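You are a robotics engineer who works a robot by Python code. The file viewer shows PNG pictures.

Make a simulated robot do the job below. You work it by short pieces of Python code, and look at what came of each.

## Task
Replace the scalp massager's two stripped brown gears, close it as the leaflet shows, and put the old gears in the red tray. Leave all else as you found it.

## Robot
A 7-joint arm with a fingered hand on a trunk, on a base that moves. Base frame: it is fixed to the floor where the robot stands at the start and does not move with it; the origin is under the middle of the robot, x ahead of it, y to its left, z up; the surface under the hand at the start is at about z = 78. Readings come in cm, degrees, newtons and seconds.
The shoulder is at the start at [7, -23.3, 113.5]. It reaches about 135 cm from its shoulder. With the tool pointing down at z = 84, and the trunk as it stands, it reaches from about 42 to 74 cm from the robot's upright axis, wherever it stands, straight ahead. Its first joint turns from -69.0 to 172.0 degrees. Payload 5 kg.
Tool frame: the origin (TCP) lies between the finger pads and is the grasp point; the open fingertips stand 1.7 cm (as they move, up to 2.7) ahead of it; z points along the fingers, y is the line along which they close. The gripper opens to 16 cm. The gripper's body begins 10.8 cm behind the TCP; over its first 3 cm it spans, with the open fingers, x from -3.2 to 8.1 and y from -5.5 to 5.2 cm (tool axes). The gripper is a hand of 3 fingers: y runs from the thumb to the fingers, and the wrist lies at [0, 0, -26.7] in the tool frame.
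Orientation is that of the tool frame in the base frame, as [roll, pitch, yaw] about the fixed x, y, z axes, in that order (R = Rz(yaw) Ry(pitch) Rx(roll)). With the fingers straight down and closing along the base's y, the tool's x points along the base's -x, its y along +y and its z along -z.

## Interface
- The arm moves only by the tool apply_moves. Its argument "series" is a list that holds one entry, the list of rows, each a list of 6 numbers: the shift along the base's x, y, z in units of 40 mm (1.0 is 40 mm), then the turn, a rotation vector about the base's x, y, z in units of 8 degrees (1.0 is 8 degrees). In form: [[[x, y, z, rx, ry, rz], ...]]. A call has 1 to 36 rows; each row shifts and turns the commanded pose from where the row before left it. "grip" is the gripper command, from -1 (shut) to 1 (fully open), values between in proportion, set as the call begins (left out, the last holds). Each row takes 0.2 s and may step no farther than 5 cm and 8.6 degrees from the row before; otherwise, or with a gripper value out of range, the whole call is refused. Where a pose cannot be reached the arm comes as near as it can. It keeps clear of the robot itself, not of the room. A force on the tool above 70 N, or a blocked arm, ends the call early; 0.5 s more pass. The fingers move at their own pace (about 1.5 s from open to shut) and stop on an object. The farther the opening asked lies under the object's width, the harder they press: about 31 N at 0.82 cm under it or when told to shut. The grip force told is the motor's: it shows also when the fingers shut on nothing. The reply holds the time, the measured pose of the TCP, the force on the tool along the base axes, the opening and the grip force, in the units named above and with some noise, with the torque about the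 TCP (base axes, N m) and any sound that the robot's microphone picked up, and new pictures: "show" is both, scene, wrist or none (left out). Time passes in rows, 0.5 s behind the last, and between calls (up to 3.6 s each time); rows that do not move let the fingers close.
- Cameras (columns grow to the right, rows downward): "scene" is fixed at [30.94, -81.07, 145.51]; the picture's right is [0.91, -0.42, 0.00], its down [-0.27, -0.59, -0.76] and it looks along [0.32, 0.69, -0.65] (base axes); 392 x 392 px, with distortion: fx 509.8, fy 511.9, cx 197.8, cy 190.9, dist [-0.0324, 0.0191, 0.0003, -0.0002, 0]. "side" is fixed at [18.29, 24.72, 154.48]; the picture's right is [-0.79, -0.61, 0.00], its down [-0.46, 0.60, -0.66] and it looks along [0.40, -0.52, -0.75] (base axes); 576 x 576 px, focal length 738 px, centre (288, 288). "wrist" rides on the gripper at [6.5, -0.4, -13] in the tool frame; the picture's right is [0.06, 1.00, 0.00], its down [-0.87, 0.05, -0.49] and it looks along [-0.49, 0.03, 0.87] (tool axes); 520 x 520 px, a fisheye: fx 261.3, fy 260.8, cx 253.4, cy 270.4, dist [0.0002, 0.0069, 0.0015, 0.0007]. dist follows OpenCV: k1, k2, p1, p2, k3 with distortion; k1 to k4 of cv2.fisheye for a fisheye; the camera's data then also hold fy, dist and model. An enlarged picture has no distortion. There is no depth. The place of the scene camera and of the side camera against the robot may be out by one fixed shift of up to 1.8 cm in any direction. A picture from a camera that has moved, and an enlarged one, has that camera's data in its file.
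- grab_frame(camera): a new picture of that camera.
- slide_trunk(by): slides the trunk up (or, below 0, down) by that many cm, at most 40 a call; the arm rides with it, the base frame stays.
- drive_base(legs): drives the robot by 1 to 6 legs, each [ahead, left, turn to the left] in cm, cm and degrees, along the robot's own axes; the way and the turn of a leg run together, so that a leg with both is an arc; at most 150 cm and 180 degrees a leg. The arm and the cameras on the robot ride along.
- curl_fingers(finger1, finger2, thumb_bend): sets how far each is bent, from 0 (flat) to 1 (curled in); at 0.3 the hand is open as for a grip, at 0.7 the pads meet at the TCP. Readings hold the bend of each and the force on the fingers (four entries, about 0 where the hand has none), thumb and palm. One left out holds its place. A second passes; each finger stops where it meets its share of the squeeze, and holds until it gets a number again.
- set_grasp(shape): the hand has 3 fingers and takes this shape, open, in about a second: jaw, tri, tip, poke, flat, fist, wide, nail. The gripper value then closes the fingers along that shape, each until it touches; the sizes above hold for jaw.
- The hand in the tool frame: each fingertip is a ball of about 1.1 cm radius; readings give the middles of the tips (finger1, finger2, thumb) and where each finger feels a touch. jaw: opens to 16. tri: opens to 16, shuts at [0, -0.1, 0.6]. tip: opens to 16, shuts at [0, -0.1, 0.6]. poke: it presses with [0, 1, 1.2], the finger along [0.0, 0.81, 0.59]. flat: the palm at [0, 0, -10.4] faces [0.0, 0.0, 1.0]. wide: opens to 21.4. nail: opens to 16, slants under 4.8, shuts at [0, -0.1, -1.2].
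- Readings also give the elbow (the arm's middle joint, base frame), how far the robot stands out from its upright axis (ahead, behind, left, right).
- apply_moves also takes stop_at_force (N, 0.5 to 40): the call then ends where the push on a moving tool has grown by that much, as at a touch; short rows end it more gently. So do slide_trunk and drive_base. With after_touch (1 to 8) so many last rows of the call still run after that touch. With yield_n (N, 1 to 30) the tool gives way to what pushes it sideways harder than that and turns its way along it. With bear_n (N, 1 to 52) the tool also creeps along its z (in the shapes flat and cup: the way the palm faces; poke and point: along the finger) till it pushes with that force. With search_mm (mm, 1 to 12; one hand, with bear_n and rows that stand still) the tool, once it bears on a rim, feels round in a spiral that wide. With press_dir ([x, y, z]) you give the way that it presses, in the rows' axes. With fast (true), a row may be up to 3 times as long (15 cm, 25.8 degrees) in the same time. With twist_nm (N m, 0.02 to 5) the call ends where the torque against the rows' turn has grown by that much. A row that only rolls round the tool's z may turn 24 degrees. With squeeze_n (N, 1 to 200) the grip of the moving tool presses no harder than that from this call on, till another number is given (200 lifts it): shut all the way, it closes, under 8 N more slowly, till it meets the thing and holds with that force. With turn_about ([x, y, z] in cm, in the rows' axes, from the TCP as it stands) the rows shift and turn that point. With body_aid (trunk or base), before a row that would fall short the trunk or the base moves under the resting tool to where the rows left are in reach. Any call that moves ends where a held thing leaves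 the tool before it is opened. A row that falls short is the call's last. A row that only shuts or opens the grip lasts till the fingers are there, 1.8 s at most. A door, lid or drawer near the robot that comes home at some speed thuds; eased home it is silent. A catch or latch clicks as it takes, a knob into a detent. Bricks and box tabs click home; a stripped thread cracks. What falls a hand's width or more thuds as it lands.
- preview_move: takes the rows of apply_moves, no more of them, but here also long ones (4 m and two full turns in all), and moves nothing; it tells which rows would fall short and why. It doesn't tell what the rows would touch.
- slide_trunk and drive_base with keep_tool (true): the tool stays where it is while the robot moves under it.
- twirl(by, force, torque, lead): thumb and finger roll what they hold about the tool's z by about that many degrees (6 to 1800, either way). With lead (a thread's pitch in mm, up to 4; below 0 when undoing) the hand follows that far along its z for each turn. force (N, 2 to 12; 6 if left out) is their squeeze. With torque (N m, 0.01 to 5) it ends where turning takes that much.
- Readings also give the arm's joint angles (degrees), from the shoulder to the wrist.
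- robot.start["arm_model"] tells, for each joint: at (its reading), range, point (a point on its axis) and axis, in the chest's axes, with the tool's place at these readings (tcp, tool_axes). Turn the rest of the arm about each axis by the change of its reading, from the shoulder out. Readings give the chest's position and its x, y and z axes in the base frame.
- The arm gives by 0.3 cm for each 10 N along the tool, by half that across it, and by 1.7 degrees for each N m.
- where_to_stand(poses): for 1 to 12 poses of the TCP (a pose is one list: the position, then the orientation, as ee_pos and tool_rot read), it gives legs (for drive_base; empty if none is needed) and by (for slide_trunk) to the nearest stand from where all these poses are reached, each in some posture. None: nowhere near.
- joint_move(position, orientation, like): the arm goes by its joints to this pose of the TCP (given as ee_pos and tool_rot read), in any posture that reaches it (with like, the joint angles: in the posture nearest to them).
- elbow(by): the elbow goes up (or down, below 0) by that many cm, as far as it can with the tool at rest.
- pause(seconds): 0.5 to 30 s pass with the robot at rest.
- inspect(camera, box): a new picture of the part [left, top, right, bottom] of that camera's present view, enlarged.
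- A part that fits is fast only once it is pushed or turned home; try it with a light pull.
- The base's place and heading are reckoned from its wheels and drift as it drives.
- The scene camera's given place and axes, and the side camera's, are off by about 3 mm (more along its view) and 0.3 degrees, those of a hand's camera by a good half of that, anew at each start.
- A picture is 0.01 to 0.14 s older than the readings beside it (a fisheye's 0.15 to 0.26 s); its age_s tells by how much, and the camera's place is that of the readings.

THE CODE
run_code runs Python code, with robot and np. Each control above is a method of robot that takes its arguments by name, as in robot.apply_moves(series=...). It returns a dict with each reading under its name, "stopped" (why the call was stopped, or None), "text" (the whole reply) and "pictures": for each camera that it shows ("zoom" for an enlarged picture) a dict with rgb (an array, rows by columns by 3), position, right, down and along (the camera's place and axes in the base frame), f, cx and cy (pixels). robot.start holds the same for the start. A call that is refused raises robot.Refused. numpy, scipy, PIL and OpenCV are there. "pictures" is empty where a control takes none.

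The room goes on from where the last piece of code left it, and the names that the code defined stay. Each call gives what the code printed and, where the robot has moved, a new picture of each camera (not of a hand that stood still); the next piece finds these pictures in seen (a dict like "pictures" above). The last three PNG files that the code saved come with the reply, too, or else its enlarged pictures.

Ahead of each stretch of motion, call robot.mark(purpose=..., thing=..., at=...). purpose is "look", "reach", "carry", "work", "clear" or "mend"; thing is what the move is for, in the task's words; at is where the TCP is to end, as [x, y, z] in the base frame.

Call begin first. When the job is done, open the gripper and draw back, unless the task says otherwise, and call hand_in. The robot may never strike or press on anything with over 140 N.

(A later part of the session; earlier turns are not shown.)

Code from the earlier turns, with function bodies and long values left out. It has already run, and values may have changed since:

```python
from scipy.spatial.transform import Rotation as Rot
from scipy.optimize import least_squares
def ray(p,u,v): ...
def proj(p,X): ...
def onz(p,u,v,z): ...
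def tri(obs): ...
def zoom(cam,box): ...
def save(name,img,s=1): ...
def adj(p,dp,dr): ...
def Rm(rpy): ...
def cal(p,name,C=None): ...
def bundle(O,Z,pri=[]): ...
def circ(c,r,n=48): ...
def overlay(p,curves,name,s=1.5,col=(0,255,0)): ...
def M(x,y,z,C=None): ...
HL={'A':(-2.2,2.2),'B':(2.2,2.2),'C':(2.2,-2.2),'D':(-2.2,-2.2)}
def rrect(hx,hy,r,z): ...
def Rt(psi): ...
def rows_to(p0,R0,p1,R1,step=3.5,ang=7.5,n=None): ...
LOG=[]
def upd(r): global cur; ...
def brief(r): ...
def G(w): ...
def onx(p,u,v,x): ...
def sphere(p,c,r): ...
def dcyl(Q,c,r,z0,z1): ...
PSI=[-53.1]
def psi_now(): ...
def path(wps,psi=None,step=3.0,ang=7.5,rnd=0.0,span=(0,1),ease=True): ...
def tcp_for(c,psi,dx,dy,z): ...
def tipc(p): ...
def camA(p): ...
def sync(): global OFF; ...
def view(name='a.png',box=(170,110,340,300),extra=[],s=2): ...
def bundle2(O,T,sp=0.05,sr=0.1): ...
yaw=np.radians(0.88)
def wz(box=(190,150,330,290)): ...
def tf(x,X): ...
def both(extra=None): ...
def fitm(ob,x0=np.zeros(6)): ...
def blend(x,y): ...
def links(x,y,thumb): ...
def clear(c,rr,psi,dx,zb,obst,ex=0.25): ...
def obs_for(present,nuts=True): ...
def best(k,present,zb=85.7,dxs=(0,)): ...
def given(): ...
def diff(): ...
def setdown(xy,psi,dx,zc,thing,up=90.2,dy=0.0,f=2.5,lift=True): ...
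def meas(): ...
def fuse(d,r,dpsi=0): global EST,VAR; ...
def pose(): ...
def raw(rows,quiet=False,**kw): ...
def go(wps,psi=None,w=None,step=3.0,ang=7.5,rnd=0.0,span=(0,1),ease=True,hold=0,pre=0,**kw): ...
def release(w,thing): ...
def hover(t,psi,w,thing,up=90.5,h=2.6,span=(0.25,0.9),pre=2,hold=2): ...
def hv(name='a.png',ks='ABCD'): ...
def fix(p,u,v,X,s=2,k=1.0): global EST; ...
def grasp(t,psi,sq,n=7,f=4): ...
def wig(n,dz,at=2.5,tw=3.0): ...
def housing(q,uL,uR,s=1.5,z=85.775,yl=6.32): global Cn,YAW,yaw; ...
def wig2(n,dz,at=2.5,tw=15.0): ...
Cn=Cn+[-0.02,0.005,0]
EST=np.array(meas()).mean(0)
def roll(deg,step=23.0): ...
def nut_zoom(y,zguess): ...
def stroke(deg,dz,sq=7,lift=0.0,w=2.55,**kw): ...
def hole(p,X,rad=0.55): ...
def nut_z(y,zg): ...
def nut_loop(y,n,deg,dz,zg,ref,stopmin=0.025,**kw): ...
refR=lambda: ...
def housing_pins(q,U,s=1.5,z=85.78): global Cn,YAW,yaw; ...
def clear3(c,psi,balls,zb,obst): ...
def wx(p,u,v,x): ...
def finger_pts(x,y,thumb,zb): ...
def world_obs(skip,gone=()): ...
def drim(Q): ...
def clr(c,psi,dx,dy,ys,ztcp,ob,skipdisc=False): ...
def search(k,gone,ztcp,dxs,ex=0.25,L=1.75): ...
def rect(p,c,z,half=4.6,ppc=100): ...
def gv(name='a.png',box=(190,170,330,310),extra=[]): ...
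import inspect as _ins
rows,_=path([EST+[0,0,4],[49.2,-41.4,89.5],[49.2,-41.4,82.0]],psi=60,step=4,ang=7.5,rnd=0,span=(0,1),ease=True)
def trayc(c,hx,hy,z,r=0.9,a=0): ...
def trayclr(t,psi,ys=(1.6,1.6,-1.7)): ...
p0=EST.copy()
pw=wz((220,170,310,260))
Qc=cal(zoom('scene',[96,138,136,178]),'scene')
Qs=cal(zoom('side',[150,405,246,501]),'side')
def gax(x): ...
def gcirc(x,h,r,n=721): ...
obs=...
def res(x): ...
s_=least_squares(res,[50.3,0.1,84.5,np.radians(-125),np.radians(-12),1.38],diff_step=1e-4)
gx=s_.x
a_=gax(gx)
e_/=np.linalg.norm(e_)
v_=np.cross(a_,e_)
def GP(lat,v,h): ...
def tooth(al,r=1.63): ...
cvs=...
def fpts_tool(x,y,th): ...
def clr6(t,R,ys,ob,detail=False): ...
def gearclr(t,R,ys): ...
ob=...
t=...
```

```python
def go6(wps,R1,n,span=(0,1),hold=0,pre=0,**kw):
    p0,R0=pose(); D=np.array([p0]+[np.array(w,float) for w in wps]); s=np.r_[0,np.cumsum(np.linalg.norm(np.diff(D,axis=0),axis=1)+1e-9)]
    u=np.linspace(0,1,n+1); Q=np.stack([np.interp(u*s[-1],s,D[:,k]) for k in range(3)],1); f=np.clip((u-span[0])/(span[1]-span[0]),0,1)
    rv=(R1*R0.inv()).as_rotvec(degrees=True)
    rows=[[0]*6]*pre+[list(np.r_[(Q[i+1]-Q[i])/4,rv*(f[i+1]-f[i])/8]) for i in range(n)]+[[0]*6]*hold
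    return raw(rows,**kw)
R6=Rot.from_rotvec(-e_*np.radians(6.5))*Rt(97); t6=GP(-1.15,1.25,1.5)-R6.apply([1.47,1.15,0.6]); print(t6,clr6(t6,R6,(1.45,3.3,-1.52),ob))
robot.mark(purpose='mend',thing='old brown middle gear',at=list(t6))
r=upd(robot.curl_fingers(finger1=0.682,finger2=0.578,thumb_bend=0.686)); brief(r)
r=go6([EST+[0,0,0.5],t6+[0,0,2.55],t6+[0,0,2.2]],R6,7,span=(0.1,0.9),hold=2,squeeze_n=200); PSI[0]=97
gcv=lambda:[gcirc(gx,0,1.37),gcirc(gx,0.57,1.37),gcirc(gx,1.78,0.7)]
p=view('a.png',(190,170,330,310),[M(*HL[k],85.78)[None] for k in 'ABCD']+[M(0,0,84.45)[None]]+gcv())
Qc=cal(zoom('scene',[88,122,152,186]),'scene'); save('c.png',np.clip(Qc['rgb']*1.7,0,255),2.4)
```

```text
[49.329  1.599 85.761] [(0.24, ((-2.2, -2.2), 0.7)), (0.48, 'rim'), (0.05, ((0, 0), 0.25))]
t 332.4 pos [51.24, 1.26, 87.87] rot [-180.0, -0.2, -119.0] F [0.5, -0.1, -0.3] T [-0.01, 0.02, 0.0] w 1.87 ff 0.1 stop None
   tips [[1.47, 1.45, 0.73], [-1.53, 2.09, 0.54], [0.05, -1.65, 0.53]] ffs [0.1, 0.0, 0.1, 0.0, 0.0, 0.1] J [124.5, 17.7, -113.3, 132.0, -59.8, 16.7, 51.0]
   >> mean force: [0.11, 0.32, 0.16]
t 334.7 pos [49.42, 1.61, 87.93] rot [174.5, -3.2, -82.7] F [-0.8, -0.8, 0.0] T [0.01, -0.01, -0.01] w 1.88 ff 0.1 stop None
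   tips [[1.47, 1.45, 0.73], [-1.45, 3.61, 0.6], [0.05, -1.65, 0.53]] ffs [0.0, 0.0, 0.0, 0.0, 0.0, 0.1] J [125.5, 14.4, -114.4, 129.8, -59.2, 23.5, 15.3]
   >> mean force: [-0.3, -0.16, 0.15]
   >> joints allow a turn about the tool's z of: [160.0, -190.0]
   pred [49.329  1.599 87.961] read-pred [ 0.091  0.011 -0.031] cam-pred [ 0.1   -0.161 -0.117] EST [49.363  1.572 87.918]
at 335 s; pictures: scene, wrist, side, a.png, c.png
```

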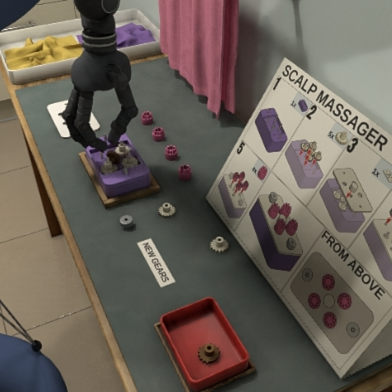

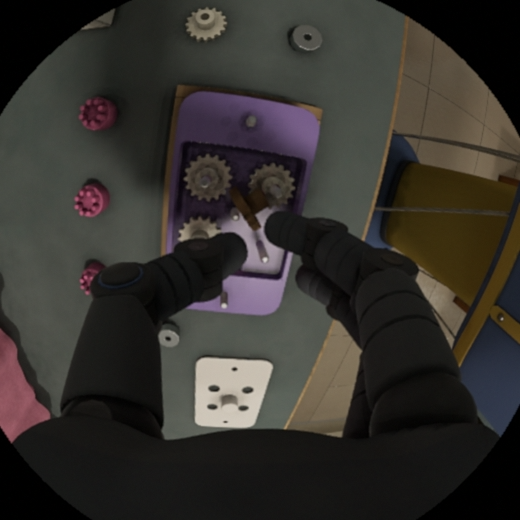

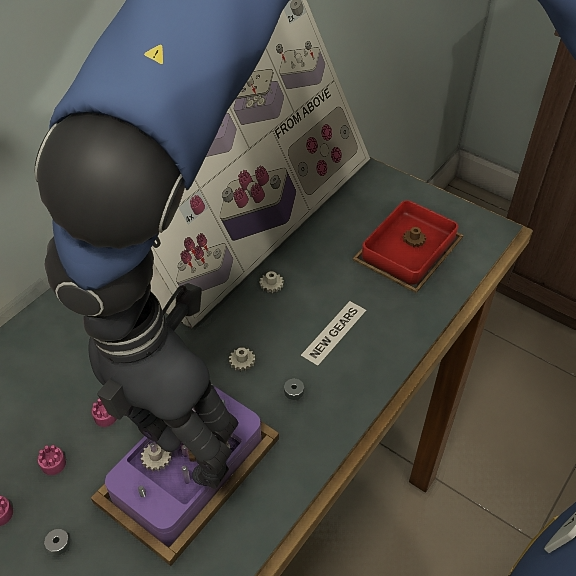

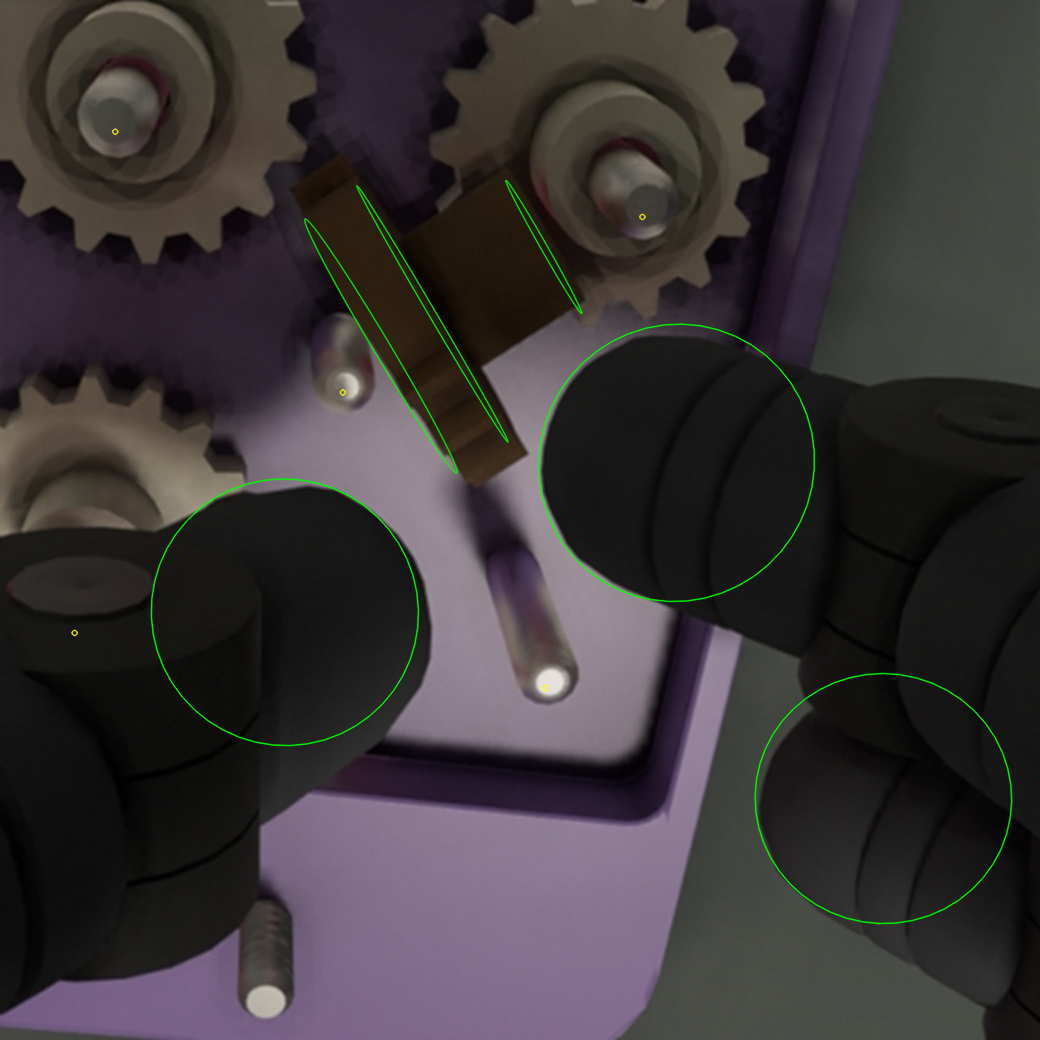

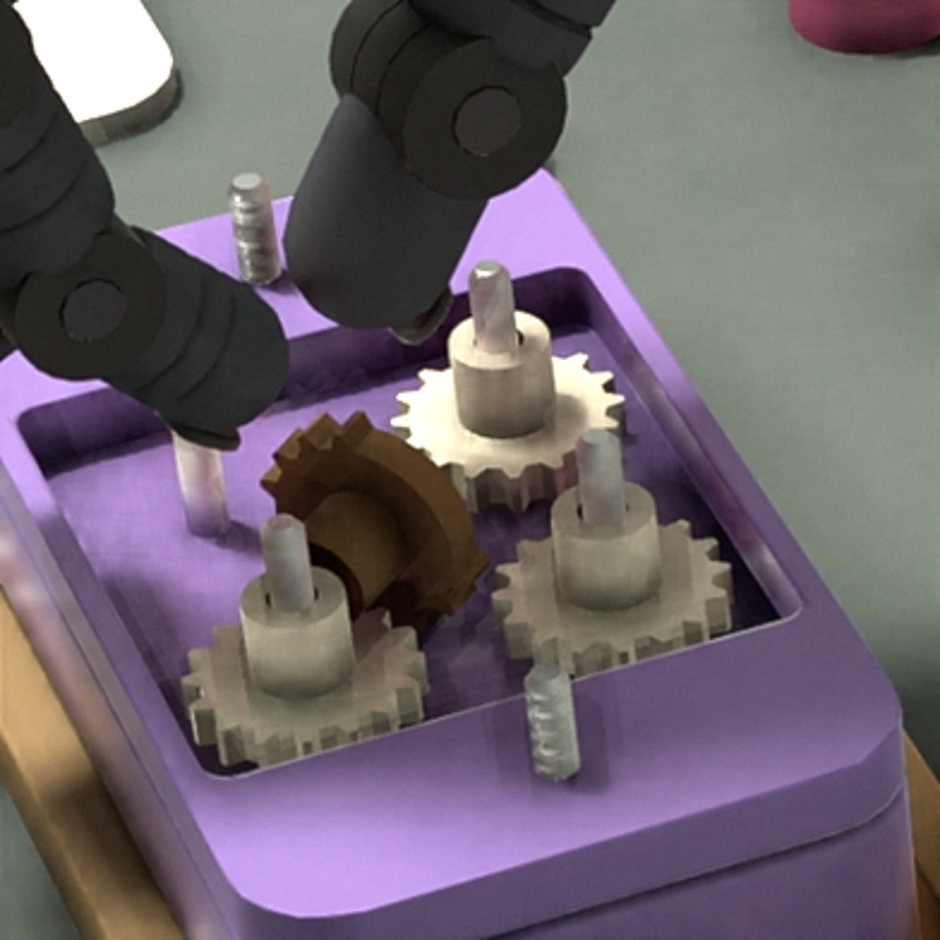

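```python
fix(p,346,385,M(0,0,84.45))
t6b=t6+R6.apply([0,0.06,0])
r=go6([t6b+[0,0,1.7],t6b],R6,6,hold=2,stop_at_force=1.5)
p=view('a.png',(190,170,330,310),[M(*HL[k],85.78)[None] for k in 'ABCD']+[M(0,0,84.45)[None]]+gcv())
Qc=cal(zoom('scene',[92,130,140,178]),'scene'); overlay(dict(Qc,rgb=np.clip(Qc['rgb']*1.9,0,255)),tipc(dict(Qc,ee=p['ee'],R=p['R'],tips=p['tips'])),'c.png',2.4)
```

```text
fix [0.018 0.076 0.   ]
t 336.5 pos [49.39, 1.61, 85.83] rot [174.6, -3.9, -83.0] F [0.2, 0.0, -0.7] T [-0.03, -0.02, -0.01] w 1.88 ff 0.0 stop None
   tips [[1.47, 1.45, 0.73], [-1.45, 3.61, 0.6], [0.05, -1.65, 0.53]] ffs [0.0, 0.1, 0.1, 0.0, 0.0, 0.0] J [123.7, 13.3, -115.3, 129.8, -59.3, 21.3, 15.9]
   >> mean force: [0.17, 0.22, -0.18]
   >> joints allow a turn about the tool's z of: [150.0, -190.0]
   pred [49.269  1.592 85.767] read-pred [0.121 0.018 0.063] cam-pred [ 0.05   0.02  -0.006] EST [49.29   1.596 85.779]
at 337 s; pictures: scene, wrist, side, a.png, c.png
```

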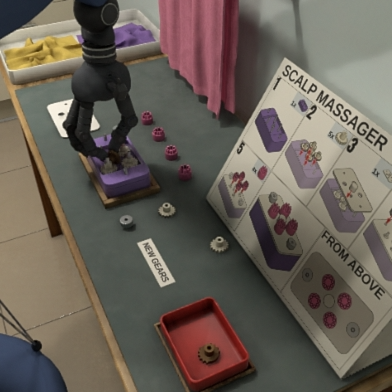

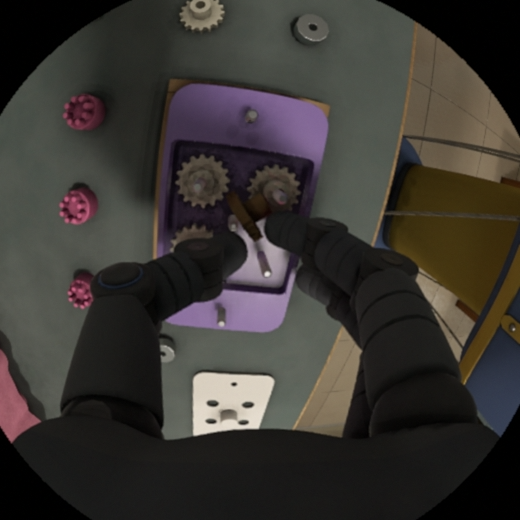

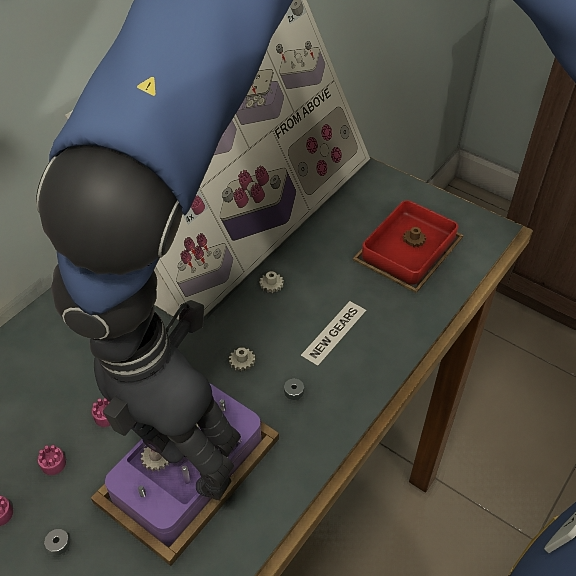

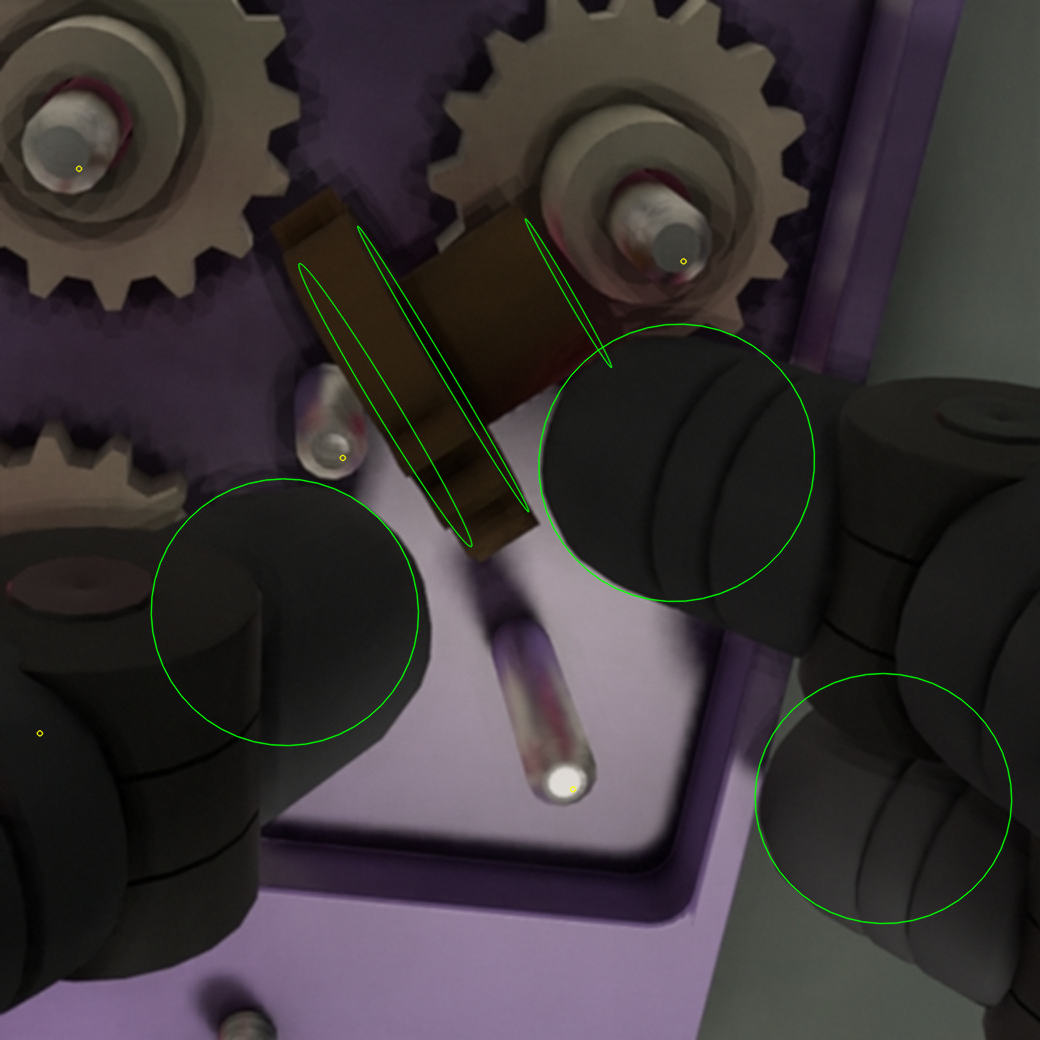

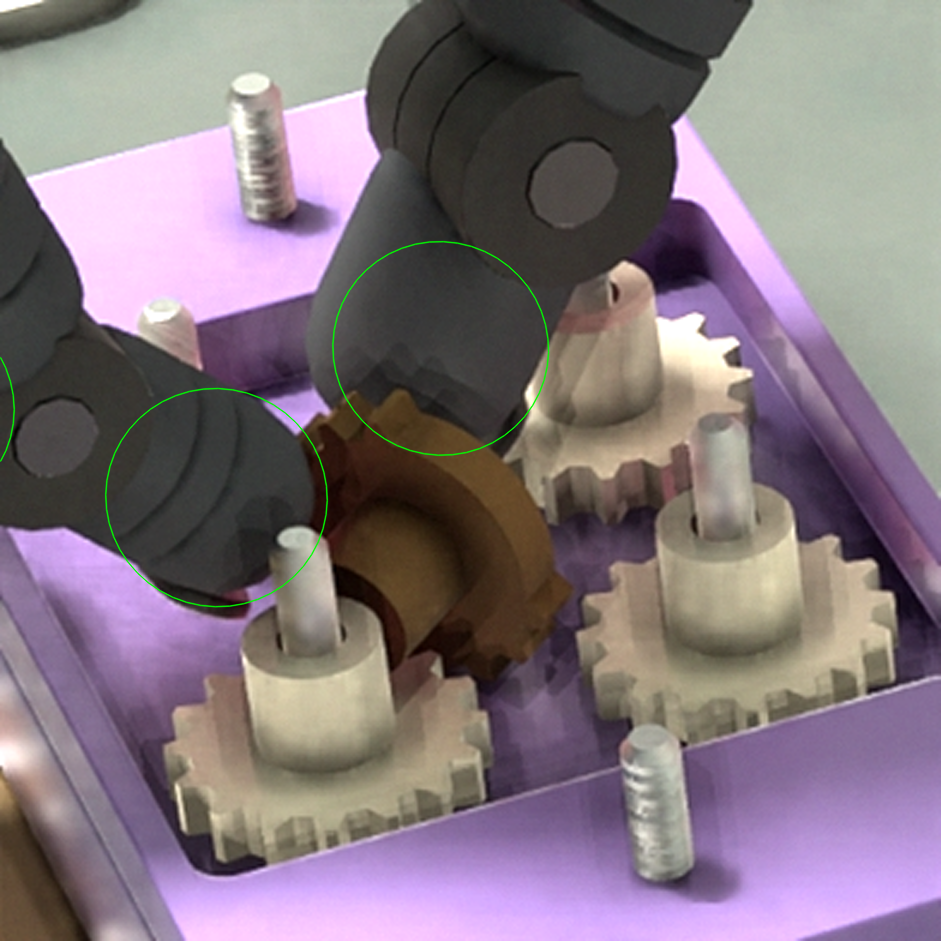

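```python
fix(p,332,446,M(0,0,84.45)); _,Rn=pose(); print(EST,t6,t6b)
for ys in ((1.45,3.6,-1.65),(1.05,3.6,-1.2)): print(clr6(EST,Rn,ys,ob),gearclr(EST,Rn,ys))
```

```text
fix [-0.104  0.088  0.   ]
[49.186  1.684 85.779] [49.329  1.599 85.761] [49.269  1.592 85.767]
[(0.36, ((-2.2, -2.2), 0.7)), (0.66, 'rim'), (0.05, ((2.2, 2.2), 0.27))] [([-1.48, 1.31, 1.8], 0.33, 0.23), ([-5.12, 1.31, 1.93], 3.11, 3.54), ([-1.04, 0.94, -1.62], 0.4, 0.51)]
[(0.31, ((-2.2, -2.2), 0.7)), (0.66, 'rim'), (0.1, ((0, 0), 0.25))] [([-1.26, 1.27, 1.47], -0.05, 0.03), ([-5.12, 1.31, 1.93], 3.11, 3.54), ([-1.29, 0.99, -1.25], 0.04, 0.28)]
at 337 s; pictures: none, as the robot has not moved
```

```python
d=0.1*e_+[0,0,-0.06]
r=raw([list(np.r_[d/4,0,0,0])],squeeze_n=3,quiet=True)
r=upd(robot.curl_fingers(finger1=0.73,thumb_bend=0.735)); brief(r)
r=upd(robot.pause(seconds=1.0)); brief(r)
p=view('a.png',(190,170,330,310),[M(*HL[k],85.78)[None] for k in 'ABCD']+[M(0,0,84.45)[None]]+gcv())
Qc=cal(zoom('scene',[92,130,140,178]),'scene'); overlay(dict(Qc,rgb=np.clip(Qc['rgb']*1.9,0,255)),gcv(),'c.png',2.4)
```

```text
t 338.2 pos [49.42, 1.45, 85.65] rot [174.6, -3.9, -83.0] F [0.5, -0.3, -0.1] T [0.01, 0.0, -0.03] w 0.91 ff 2.8 stop None
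   tips [[1.49, 1.07, 0.62], [-1.45, 3.61, 0.6], [-0.03, -0.78, 0.19]] ffs [2.6, 0.1, 0.0, 0.1, 2.2, 0.0] J [123.8, 13.5, -115.4, 129.9, -59.3, 21.2, 15.7]
   >> mean force: [-0.02, 0.16, 0.25]
   >> touch: [[1.14, 0.35, 0.74], -, [0.84, -0.1, 0.54]]
t 339.2 pos [49.42, 1.45, 85.65] rot [174.6, -3.9, -83.0] F [0.3, 0.4, 0.2] T [0.01, 0.0, 0.0] w 0.91 ff 2.8 stop None
   tips [[1.49, 1.07, 0.62], [-1.45, 3.61, 0.6], [-0.01, -0.72, 0.27]] ffs [3.0, 0.0, 0.0, 0.0, 2.5, 0.0] J [123.7, 13.5, -115.4, 129.9, -59.3, 21.2, 15.7]
   >> mean force: [0.07, -0.33, 0.02]
   >> touch: [[1.19, 0.35, 0.7], -, [0.8, -0.21, 0.53]]
at 339 s; pictures: scene, wrist, side, a.png, c.png
```

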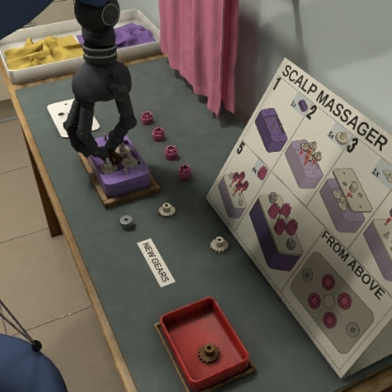

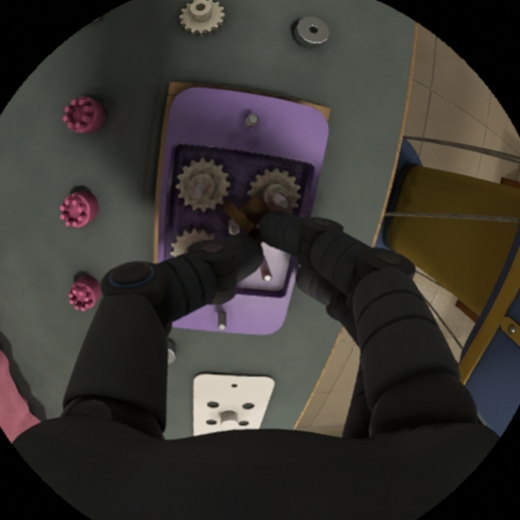

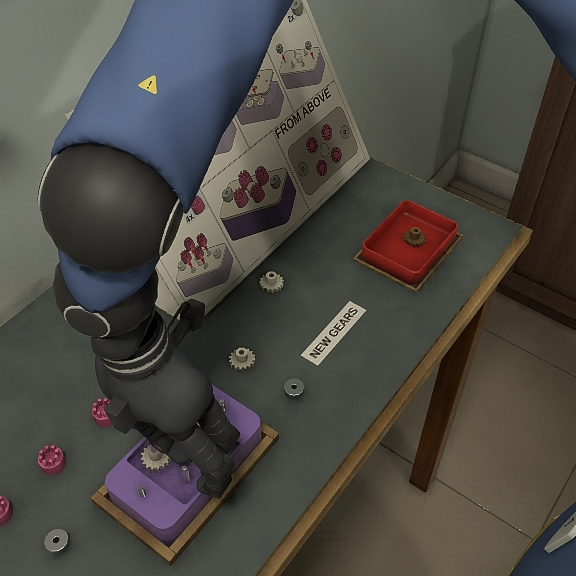

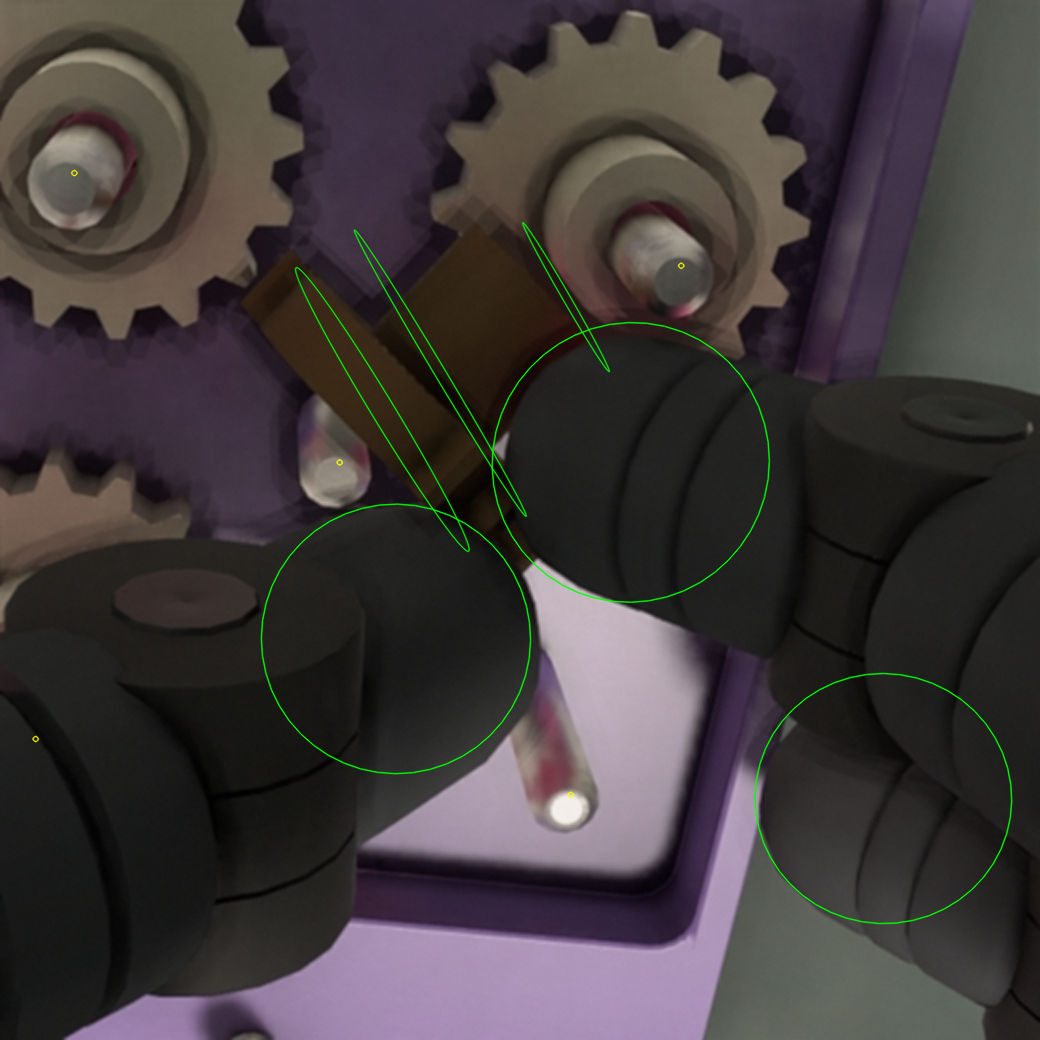

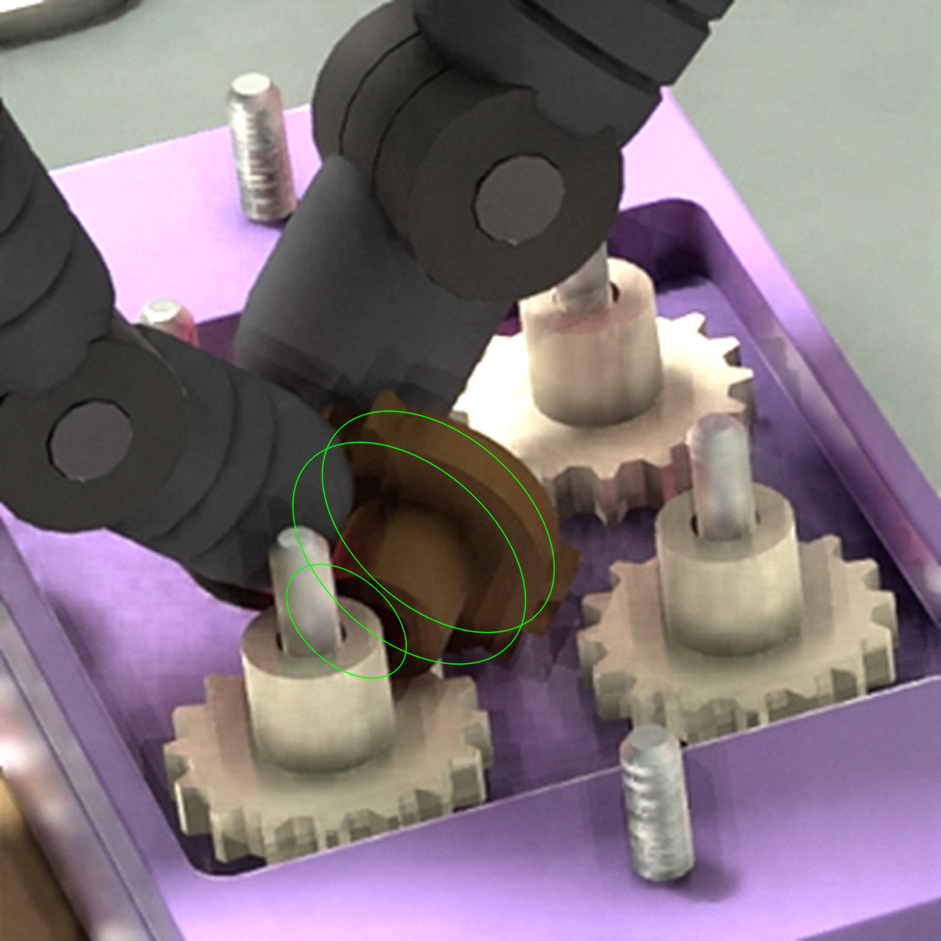

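```python
r=raw([[0,0,z/4,0,0,0] for z in (0.15,0.25,0.35,0.45,0.5,0.5,0.5,0.5,0.4)]+[[0]*6],stop_at_force=3)
p=view('a.png',(190,170,330,310),[M(*HL[k],85.78)[None] for k in 'ABCD']+[M(0,0,84.45)[None]])
Qc=cal(zoom('scene',[84,112,148,176]),'scene'); save('c.png',np.clip(Qc['rgb']*1.7,0,255),2.4)
```

```text
t 341.4 pos [49.5, 1.49, 89.37] rot [174.6, -3.9, -82.9] F [0.0, 0.4, -0.2] T [0.0, 0.01, 0.0] w 0.87 ff 2.4 stop None
   tips [[1.54, 1.21, 0.64], [-1.45, 3.61, 0.6], [-0.11, -0.59, 0.25]] ffs [2.2, 0.1, 0.1, 0.0, 2.6, 0.1] J [126.6, 14.5, -113.6, 129.7, -60.0, 25.1, 15.3]
   >> touch: [[1.18, 0.3, 0.79], -, [0.83, -0.09, 0.63]]
   >> joints allow a turn about the tool's z of: [150.0, -190.0]
   pred [49.266  1.571 89.319] read-pred [ 0.234 -0.081  0.051] cam-pred [ 0.024 -0.084  0.002] EST [49.303  1.547 89.328]
at 341 s; pictures: scene, wrist, side, a.png, c.png
```

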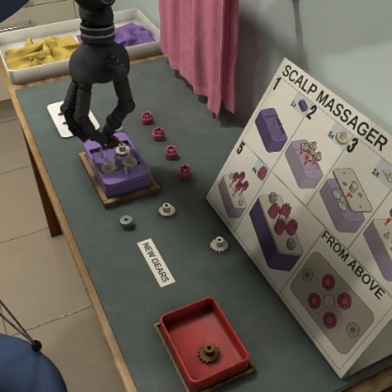

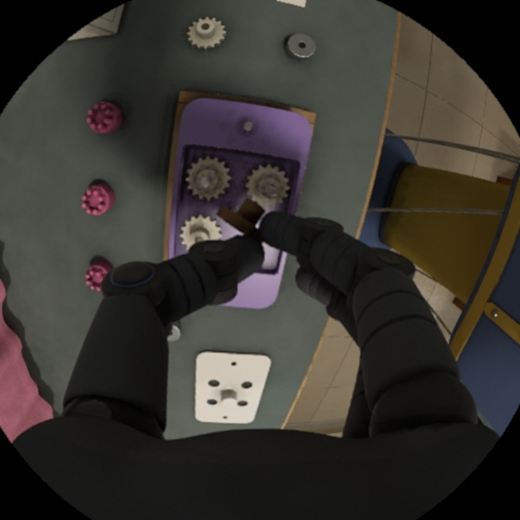

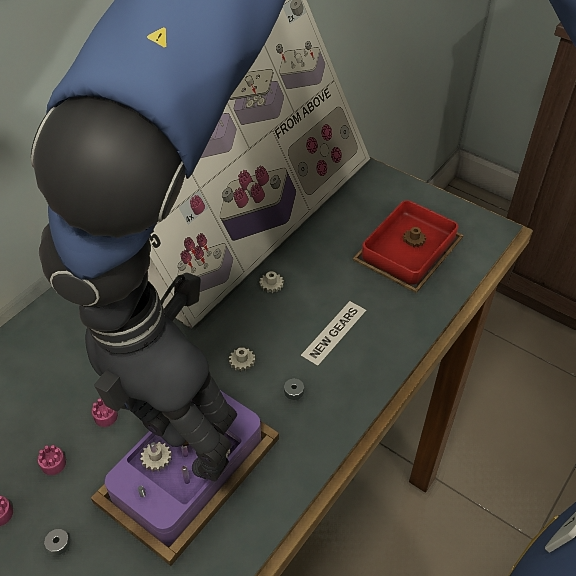

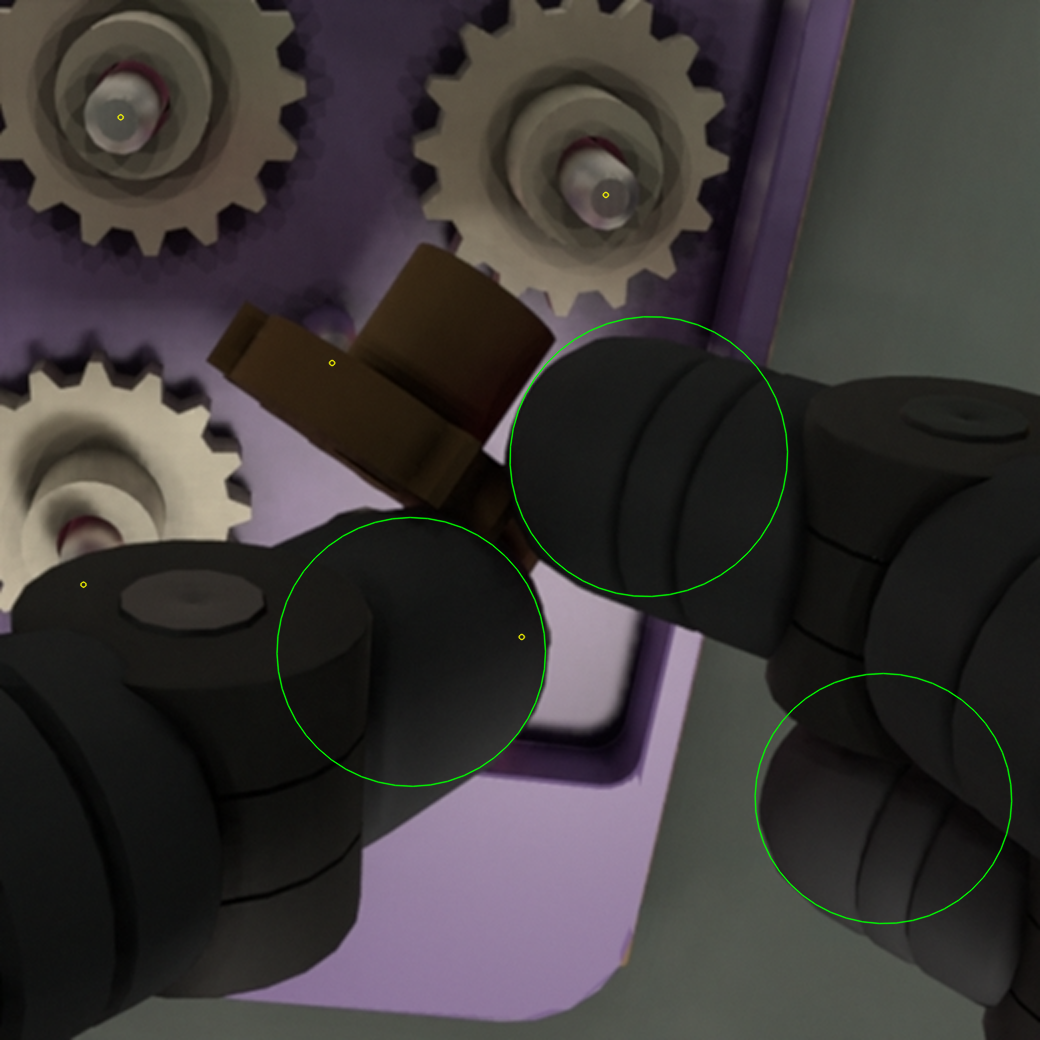

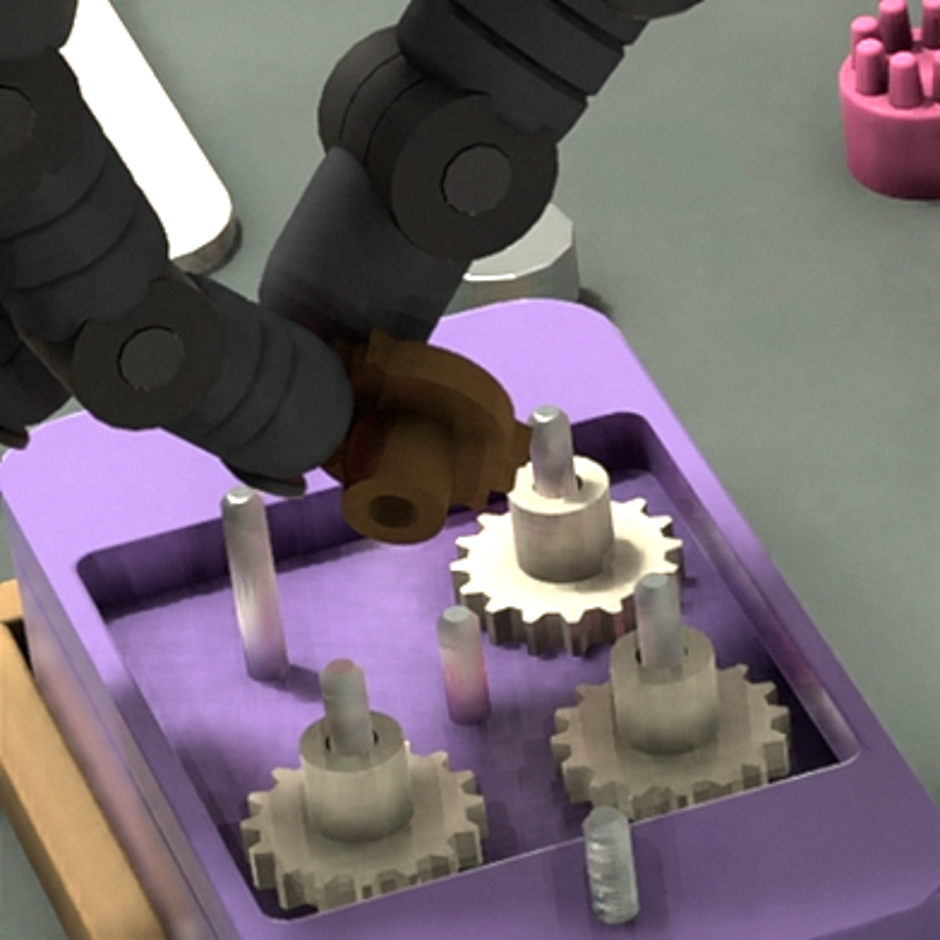

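```python
_,Rn=pose()
def trayclr6(t,R,ys):
    out=[]
    for x,y,th in zip((1.5,-1.5,0),ys,(0,0,1)):
        F=fpts_tool(x,y,th); X=t+R.apply(F[:,:3])
        dh=np.minimum(4.15-abs(X[:,0]-49.2),5.65-abs(X[:,1]+43.5)); dz=np.maximum(X[:,2]-82.1,0)
        out.append((np.hypot(np.maximum(dh,0),dz)-F[:,3]).min())
    return np.round(out,2)
t=np.array([50.4,-40.6,82.6]); c_=trayclr6(t,Rn,(1.8,3.6,-1.5)); print(c_); assert c_.min()>0.3
robot.mark(purpose='carry',thing='old brown middle gear',at=list(t))
p0=EST.copy()
rows,_=path([p0+[0,0,0.7],[50.0,-10,90.0],[50.3,-22,86.8],[t[0],t[1],86.6],t+[0,0,0.7]],None,step=2.6,rnd=2.0)
rows=[r_[:3]+[0,0,0] for r_ in rows]
r=raw(rows)
if not r['stopped']: r=raw([[0,0,-0.25/4,0,0,0]]*3,stop_at_force=1.5)
Qs=cal(zoom('side',[345,160,475,290]),'side'); save('b.png',Qs['rgb'],1.5)
p=wz((170,150,330,310)); save('a.png',np.clip(p['rgb']*2.2,0,255),1.5)
```

```text
[1.65 0.13 0.04]
Traceback (most recent call last):
  File "code110", line 9, in <module>
    t=np.array([50.4,-40.6,82.6]); c_=trayclr6(t,Rn,(1.8,3.6,-1.5)); print(c_); assert c_.min()>0.3
                                                                                       ^^^^^^^^^^^^
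AssertionError
at 341 s; pictures: none, as the robot has not moved
```

```python
for dpsi in (0,-20,-40):
  R_=Rot.from_euler('z',dpsi,degrees=True)*Rn
  for t in ([49.9,-41.0,82.7],[50.0,-41.3,82.7],[49.8,-41.5,82.7],[49.8,-42.2,82.7]):
    print(dpsi,t,trayclr6(np.array(t),R_,(1.6,3.6,-1.2)),np.array(t)+Rot.from_euler('z',dpsi,degrees=True).apply([0.9,-1.5,-1.6]))
```

```text
0 [49.9, -41.0, 82.7] [ 1.49 -0.14  0.76] [ 50.8 -42.5  81.1]
0 [50.0, -41.3, 82.7] [ 1.56 -0.08  0.68] [ 50.9 -42.8  81.1]
0 [49.8, -41.5, 82.7] [ 1.43 -0.2   0.84] [ 50.7 -43.   81.1]
0 [49.8, -42.2, 82.7] [ 1.43 -0.2   0.84] [ 50.7 -43.7  81.1]
-20 [49.9, -41.0, 82.7] [ 1.19 -0.12  0.76] [ 50.233 -42.717  81.1  ]
-20 [50.0, -41.3, 82.7] [1.26 0.16 0.68] [ 50.333 -43.017  81.1  ]
-20 [49.8, -41.5, 82.7] [1.12 0.21 0.84] [ 50.133 -43.217  81.1  ]
-20 [49.8, -42.2, 82.7] [1.12 0.21 0.84] [ 50.133 -43.917  81.1  ]
-40 [49.9, -41.0, 82.7] [ 1.13 -0.81  0.93] [ 49.625 -42.728  81.1  ]
-40 [50.0, -41.3, 82.7] [ 1.21 -0.72  0.85] [ 49.725 -43.028  81.1  ]
-40 [49.8, -41.5, 82.7] [ 1.06 -0.56  1.01] [ 49.525 -43.228  81.1  ]
-40 [49.8, -42.2, 82.7] [1.06 0.02 1.01] [ 49.525 -43.928  81.1  ]
at 341 s; pictures: none, as the robot has not moved
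```

```python
t=np.array([50.35,-41.0,82.9]); c_=trayclr6(t,Rn,(1.6,3.6,-1.2)); print(c_); assert c_.min()>0.25
robot.mark(purpose='carry',thing='old brown middle gear',at=list(t))
p0=EST.copy()
rows,_=path([p0+[0,0,0.7],[50.0,-10,90.0],[50.3,-22,86.8],[t[0],t[1],86.6],t+[0,0,0.7]],None,step=2.6,rnd=2.0)
rows=[r_[:3]+[0,0,0] for r_ in rows]
r=raw(rows)
if not r['stopped']: r=raw([[(t[0]-EST[0])/12,(t[1]-EST[1])/12,(t[2]-EST[2])/12,0,0,0]]*3,stop_at_force=1.5)
Qs=cal(zoom('side',[345,160,475,290]),'side'); save('b.png',Qs['rgb'],1.5)
p=wz((170,150,330,310)); save('a.png',np.clip(p['rgb']*2.2,0,255),1.5)
```

```text
[1.95 0.31 0.51]
t 345.7 pos [50.51, -41.14, 83.59] rot [174.7, -3.9, -82.9] F [-0.6, -0.4, 0.3] T [0.0, -0.03, -0.03] w 0.87 ff 2.6 stop None
   tips [[1.54, 1.21, 0.64], [-1.45, 3.61, 0.6], [-0.11, -0.59, 0.25]] ffs [2.2, 0.0, 0.0, 0.1, 2.3, 0.0] J [137.4, 59.6, -141.2, 134.6, -75.4, 12.4, -31.6]
   >> touch: [[1.25, 0.27, 0.78], -, [0.72, -0.15, 0.75]]
   >> joints allow a turn about the tool's z of: [200.0, -140.0]
   pred [ 50.35 -41.    83.6 ] read-pred [ 0.16 -0.14 -0.01] cam-pred [-0.007 -0.17  -0.002] EST [ 50.413 -41.128  83.595]
t 346.7 pos [50.35, -40.96, 82.92] rot [174.7, -3.9, -82.9] F [-0.3, 0.4, -0.3] T [0.03, 0.01, 0.0] w 0.87 ff 3.0 stop None
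   tips [[1.54, 1.21, 0.64], [-1.45, 3.61, 0.6], [-0.11, -0.59, 0.25]] ffs [2.1, 0.0, 0.0, 0.1, 2.4, 0.0] J [136.5, 59.6, -141.2, 134.7, -75.0, 11.5, -31.4]
   >> touch: [[1.19, 0.29, 0.77], -, [0.78, -0.15, 0.71]]
   >> joints allow a turn about the tool's z of: [200.0, -140.0]
   pred [ 50.35 -41.    82.9 ] read-pred [0.   0.04 0.02] cam-pred [-0.057 -0.03   0.038] EST [ 50.336 -40.998  82.914]
at 347 s; pictures: scene, wrist, side, b.png, a.png
```

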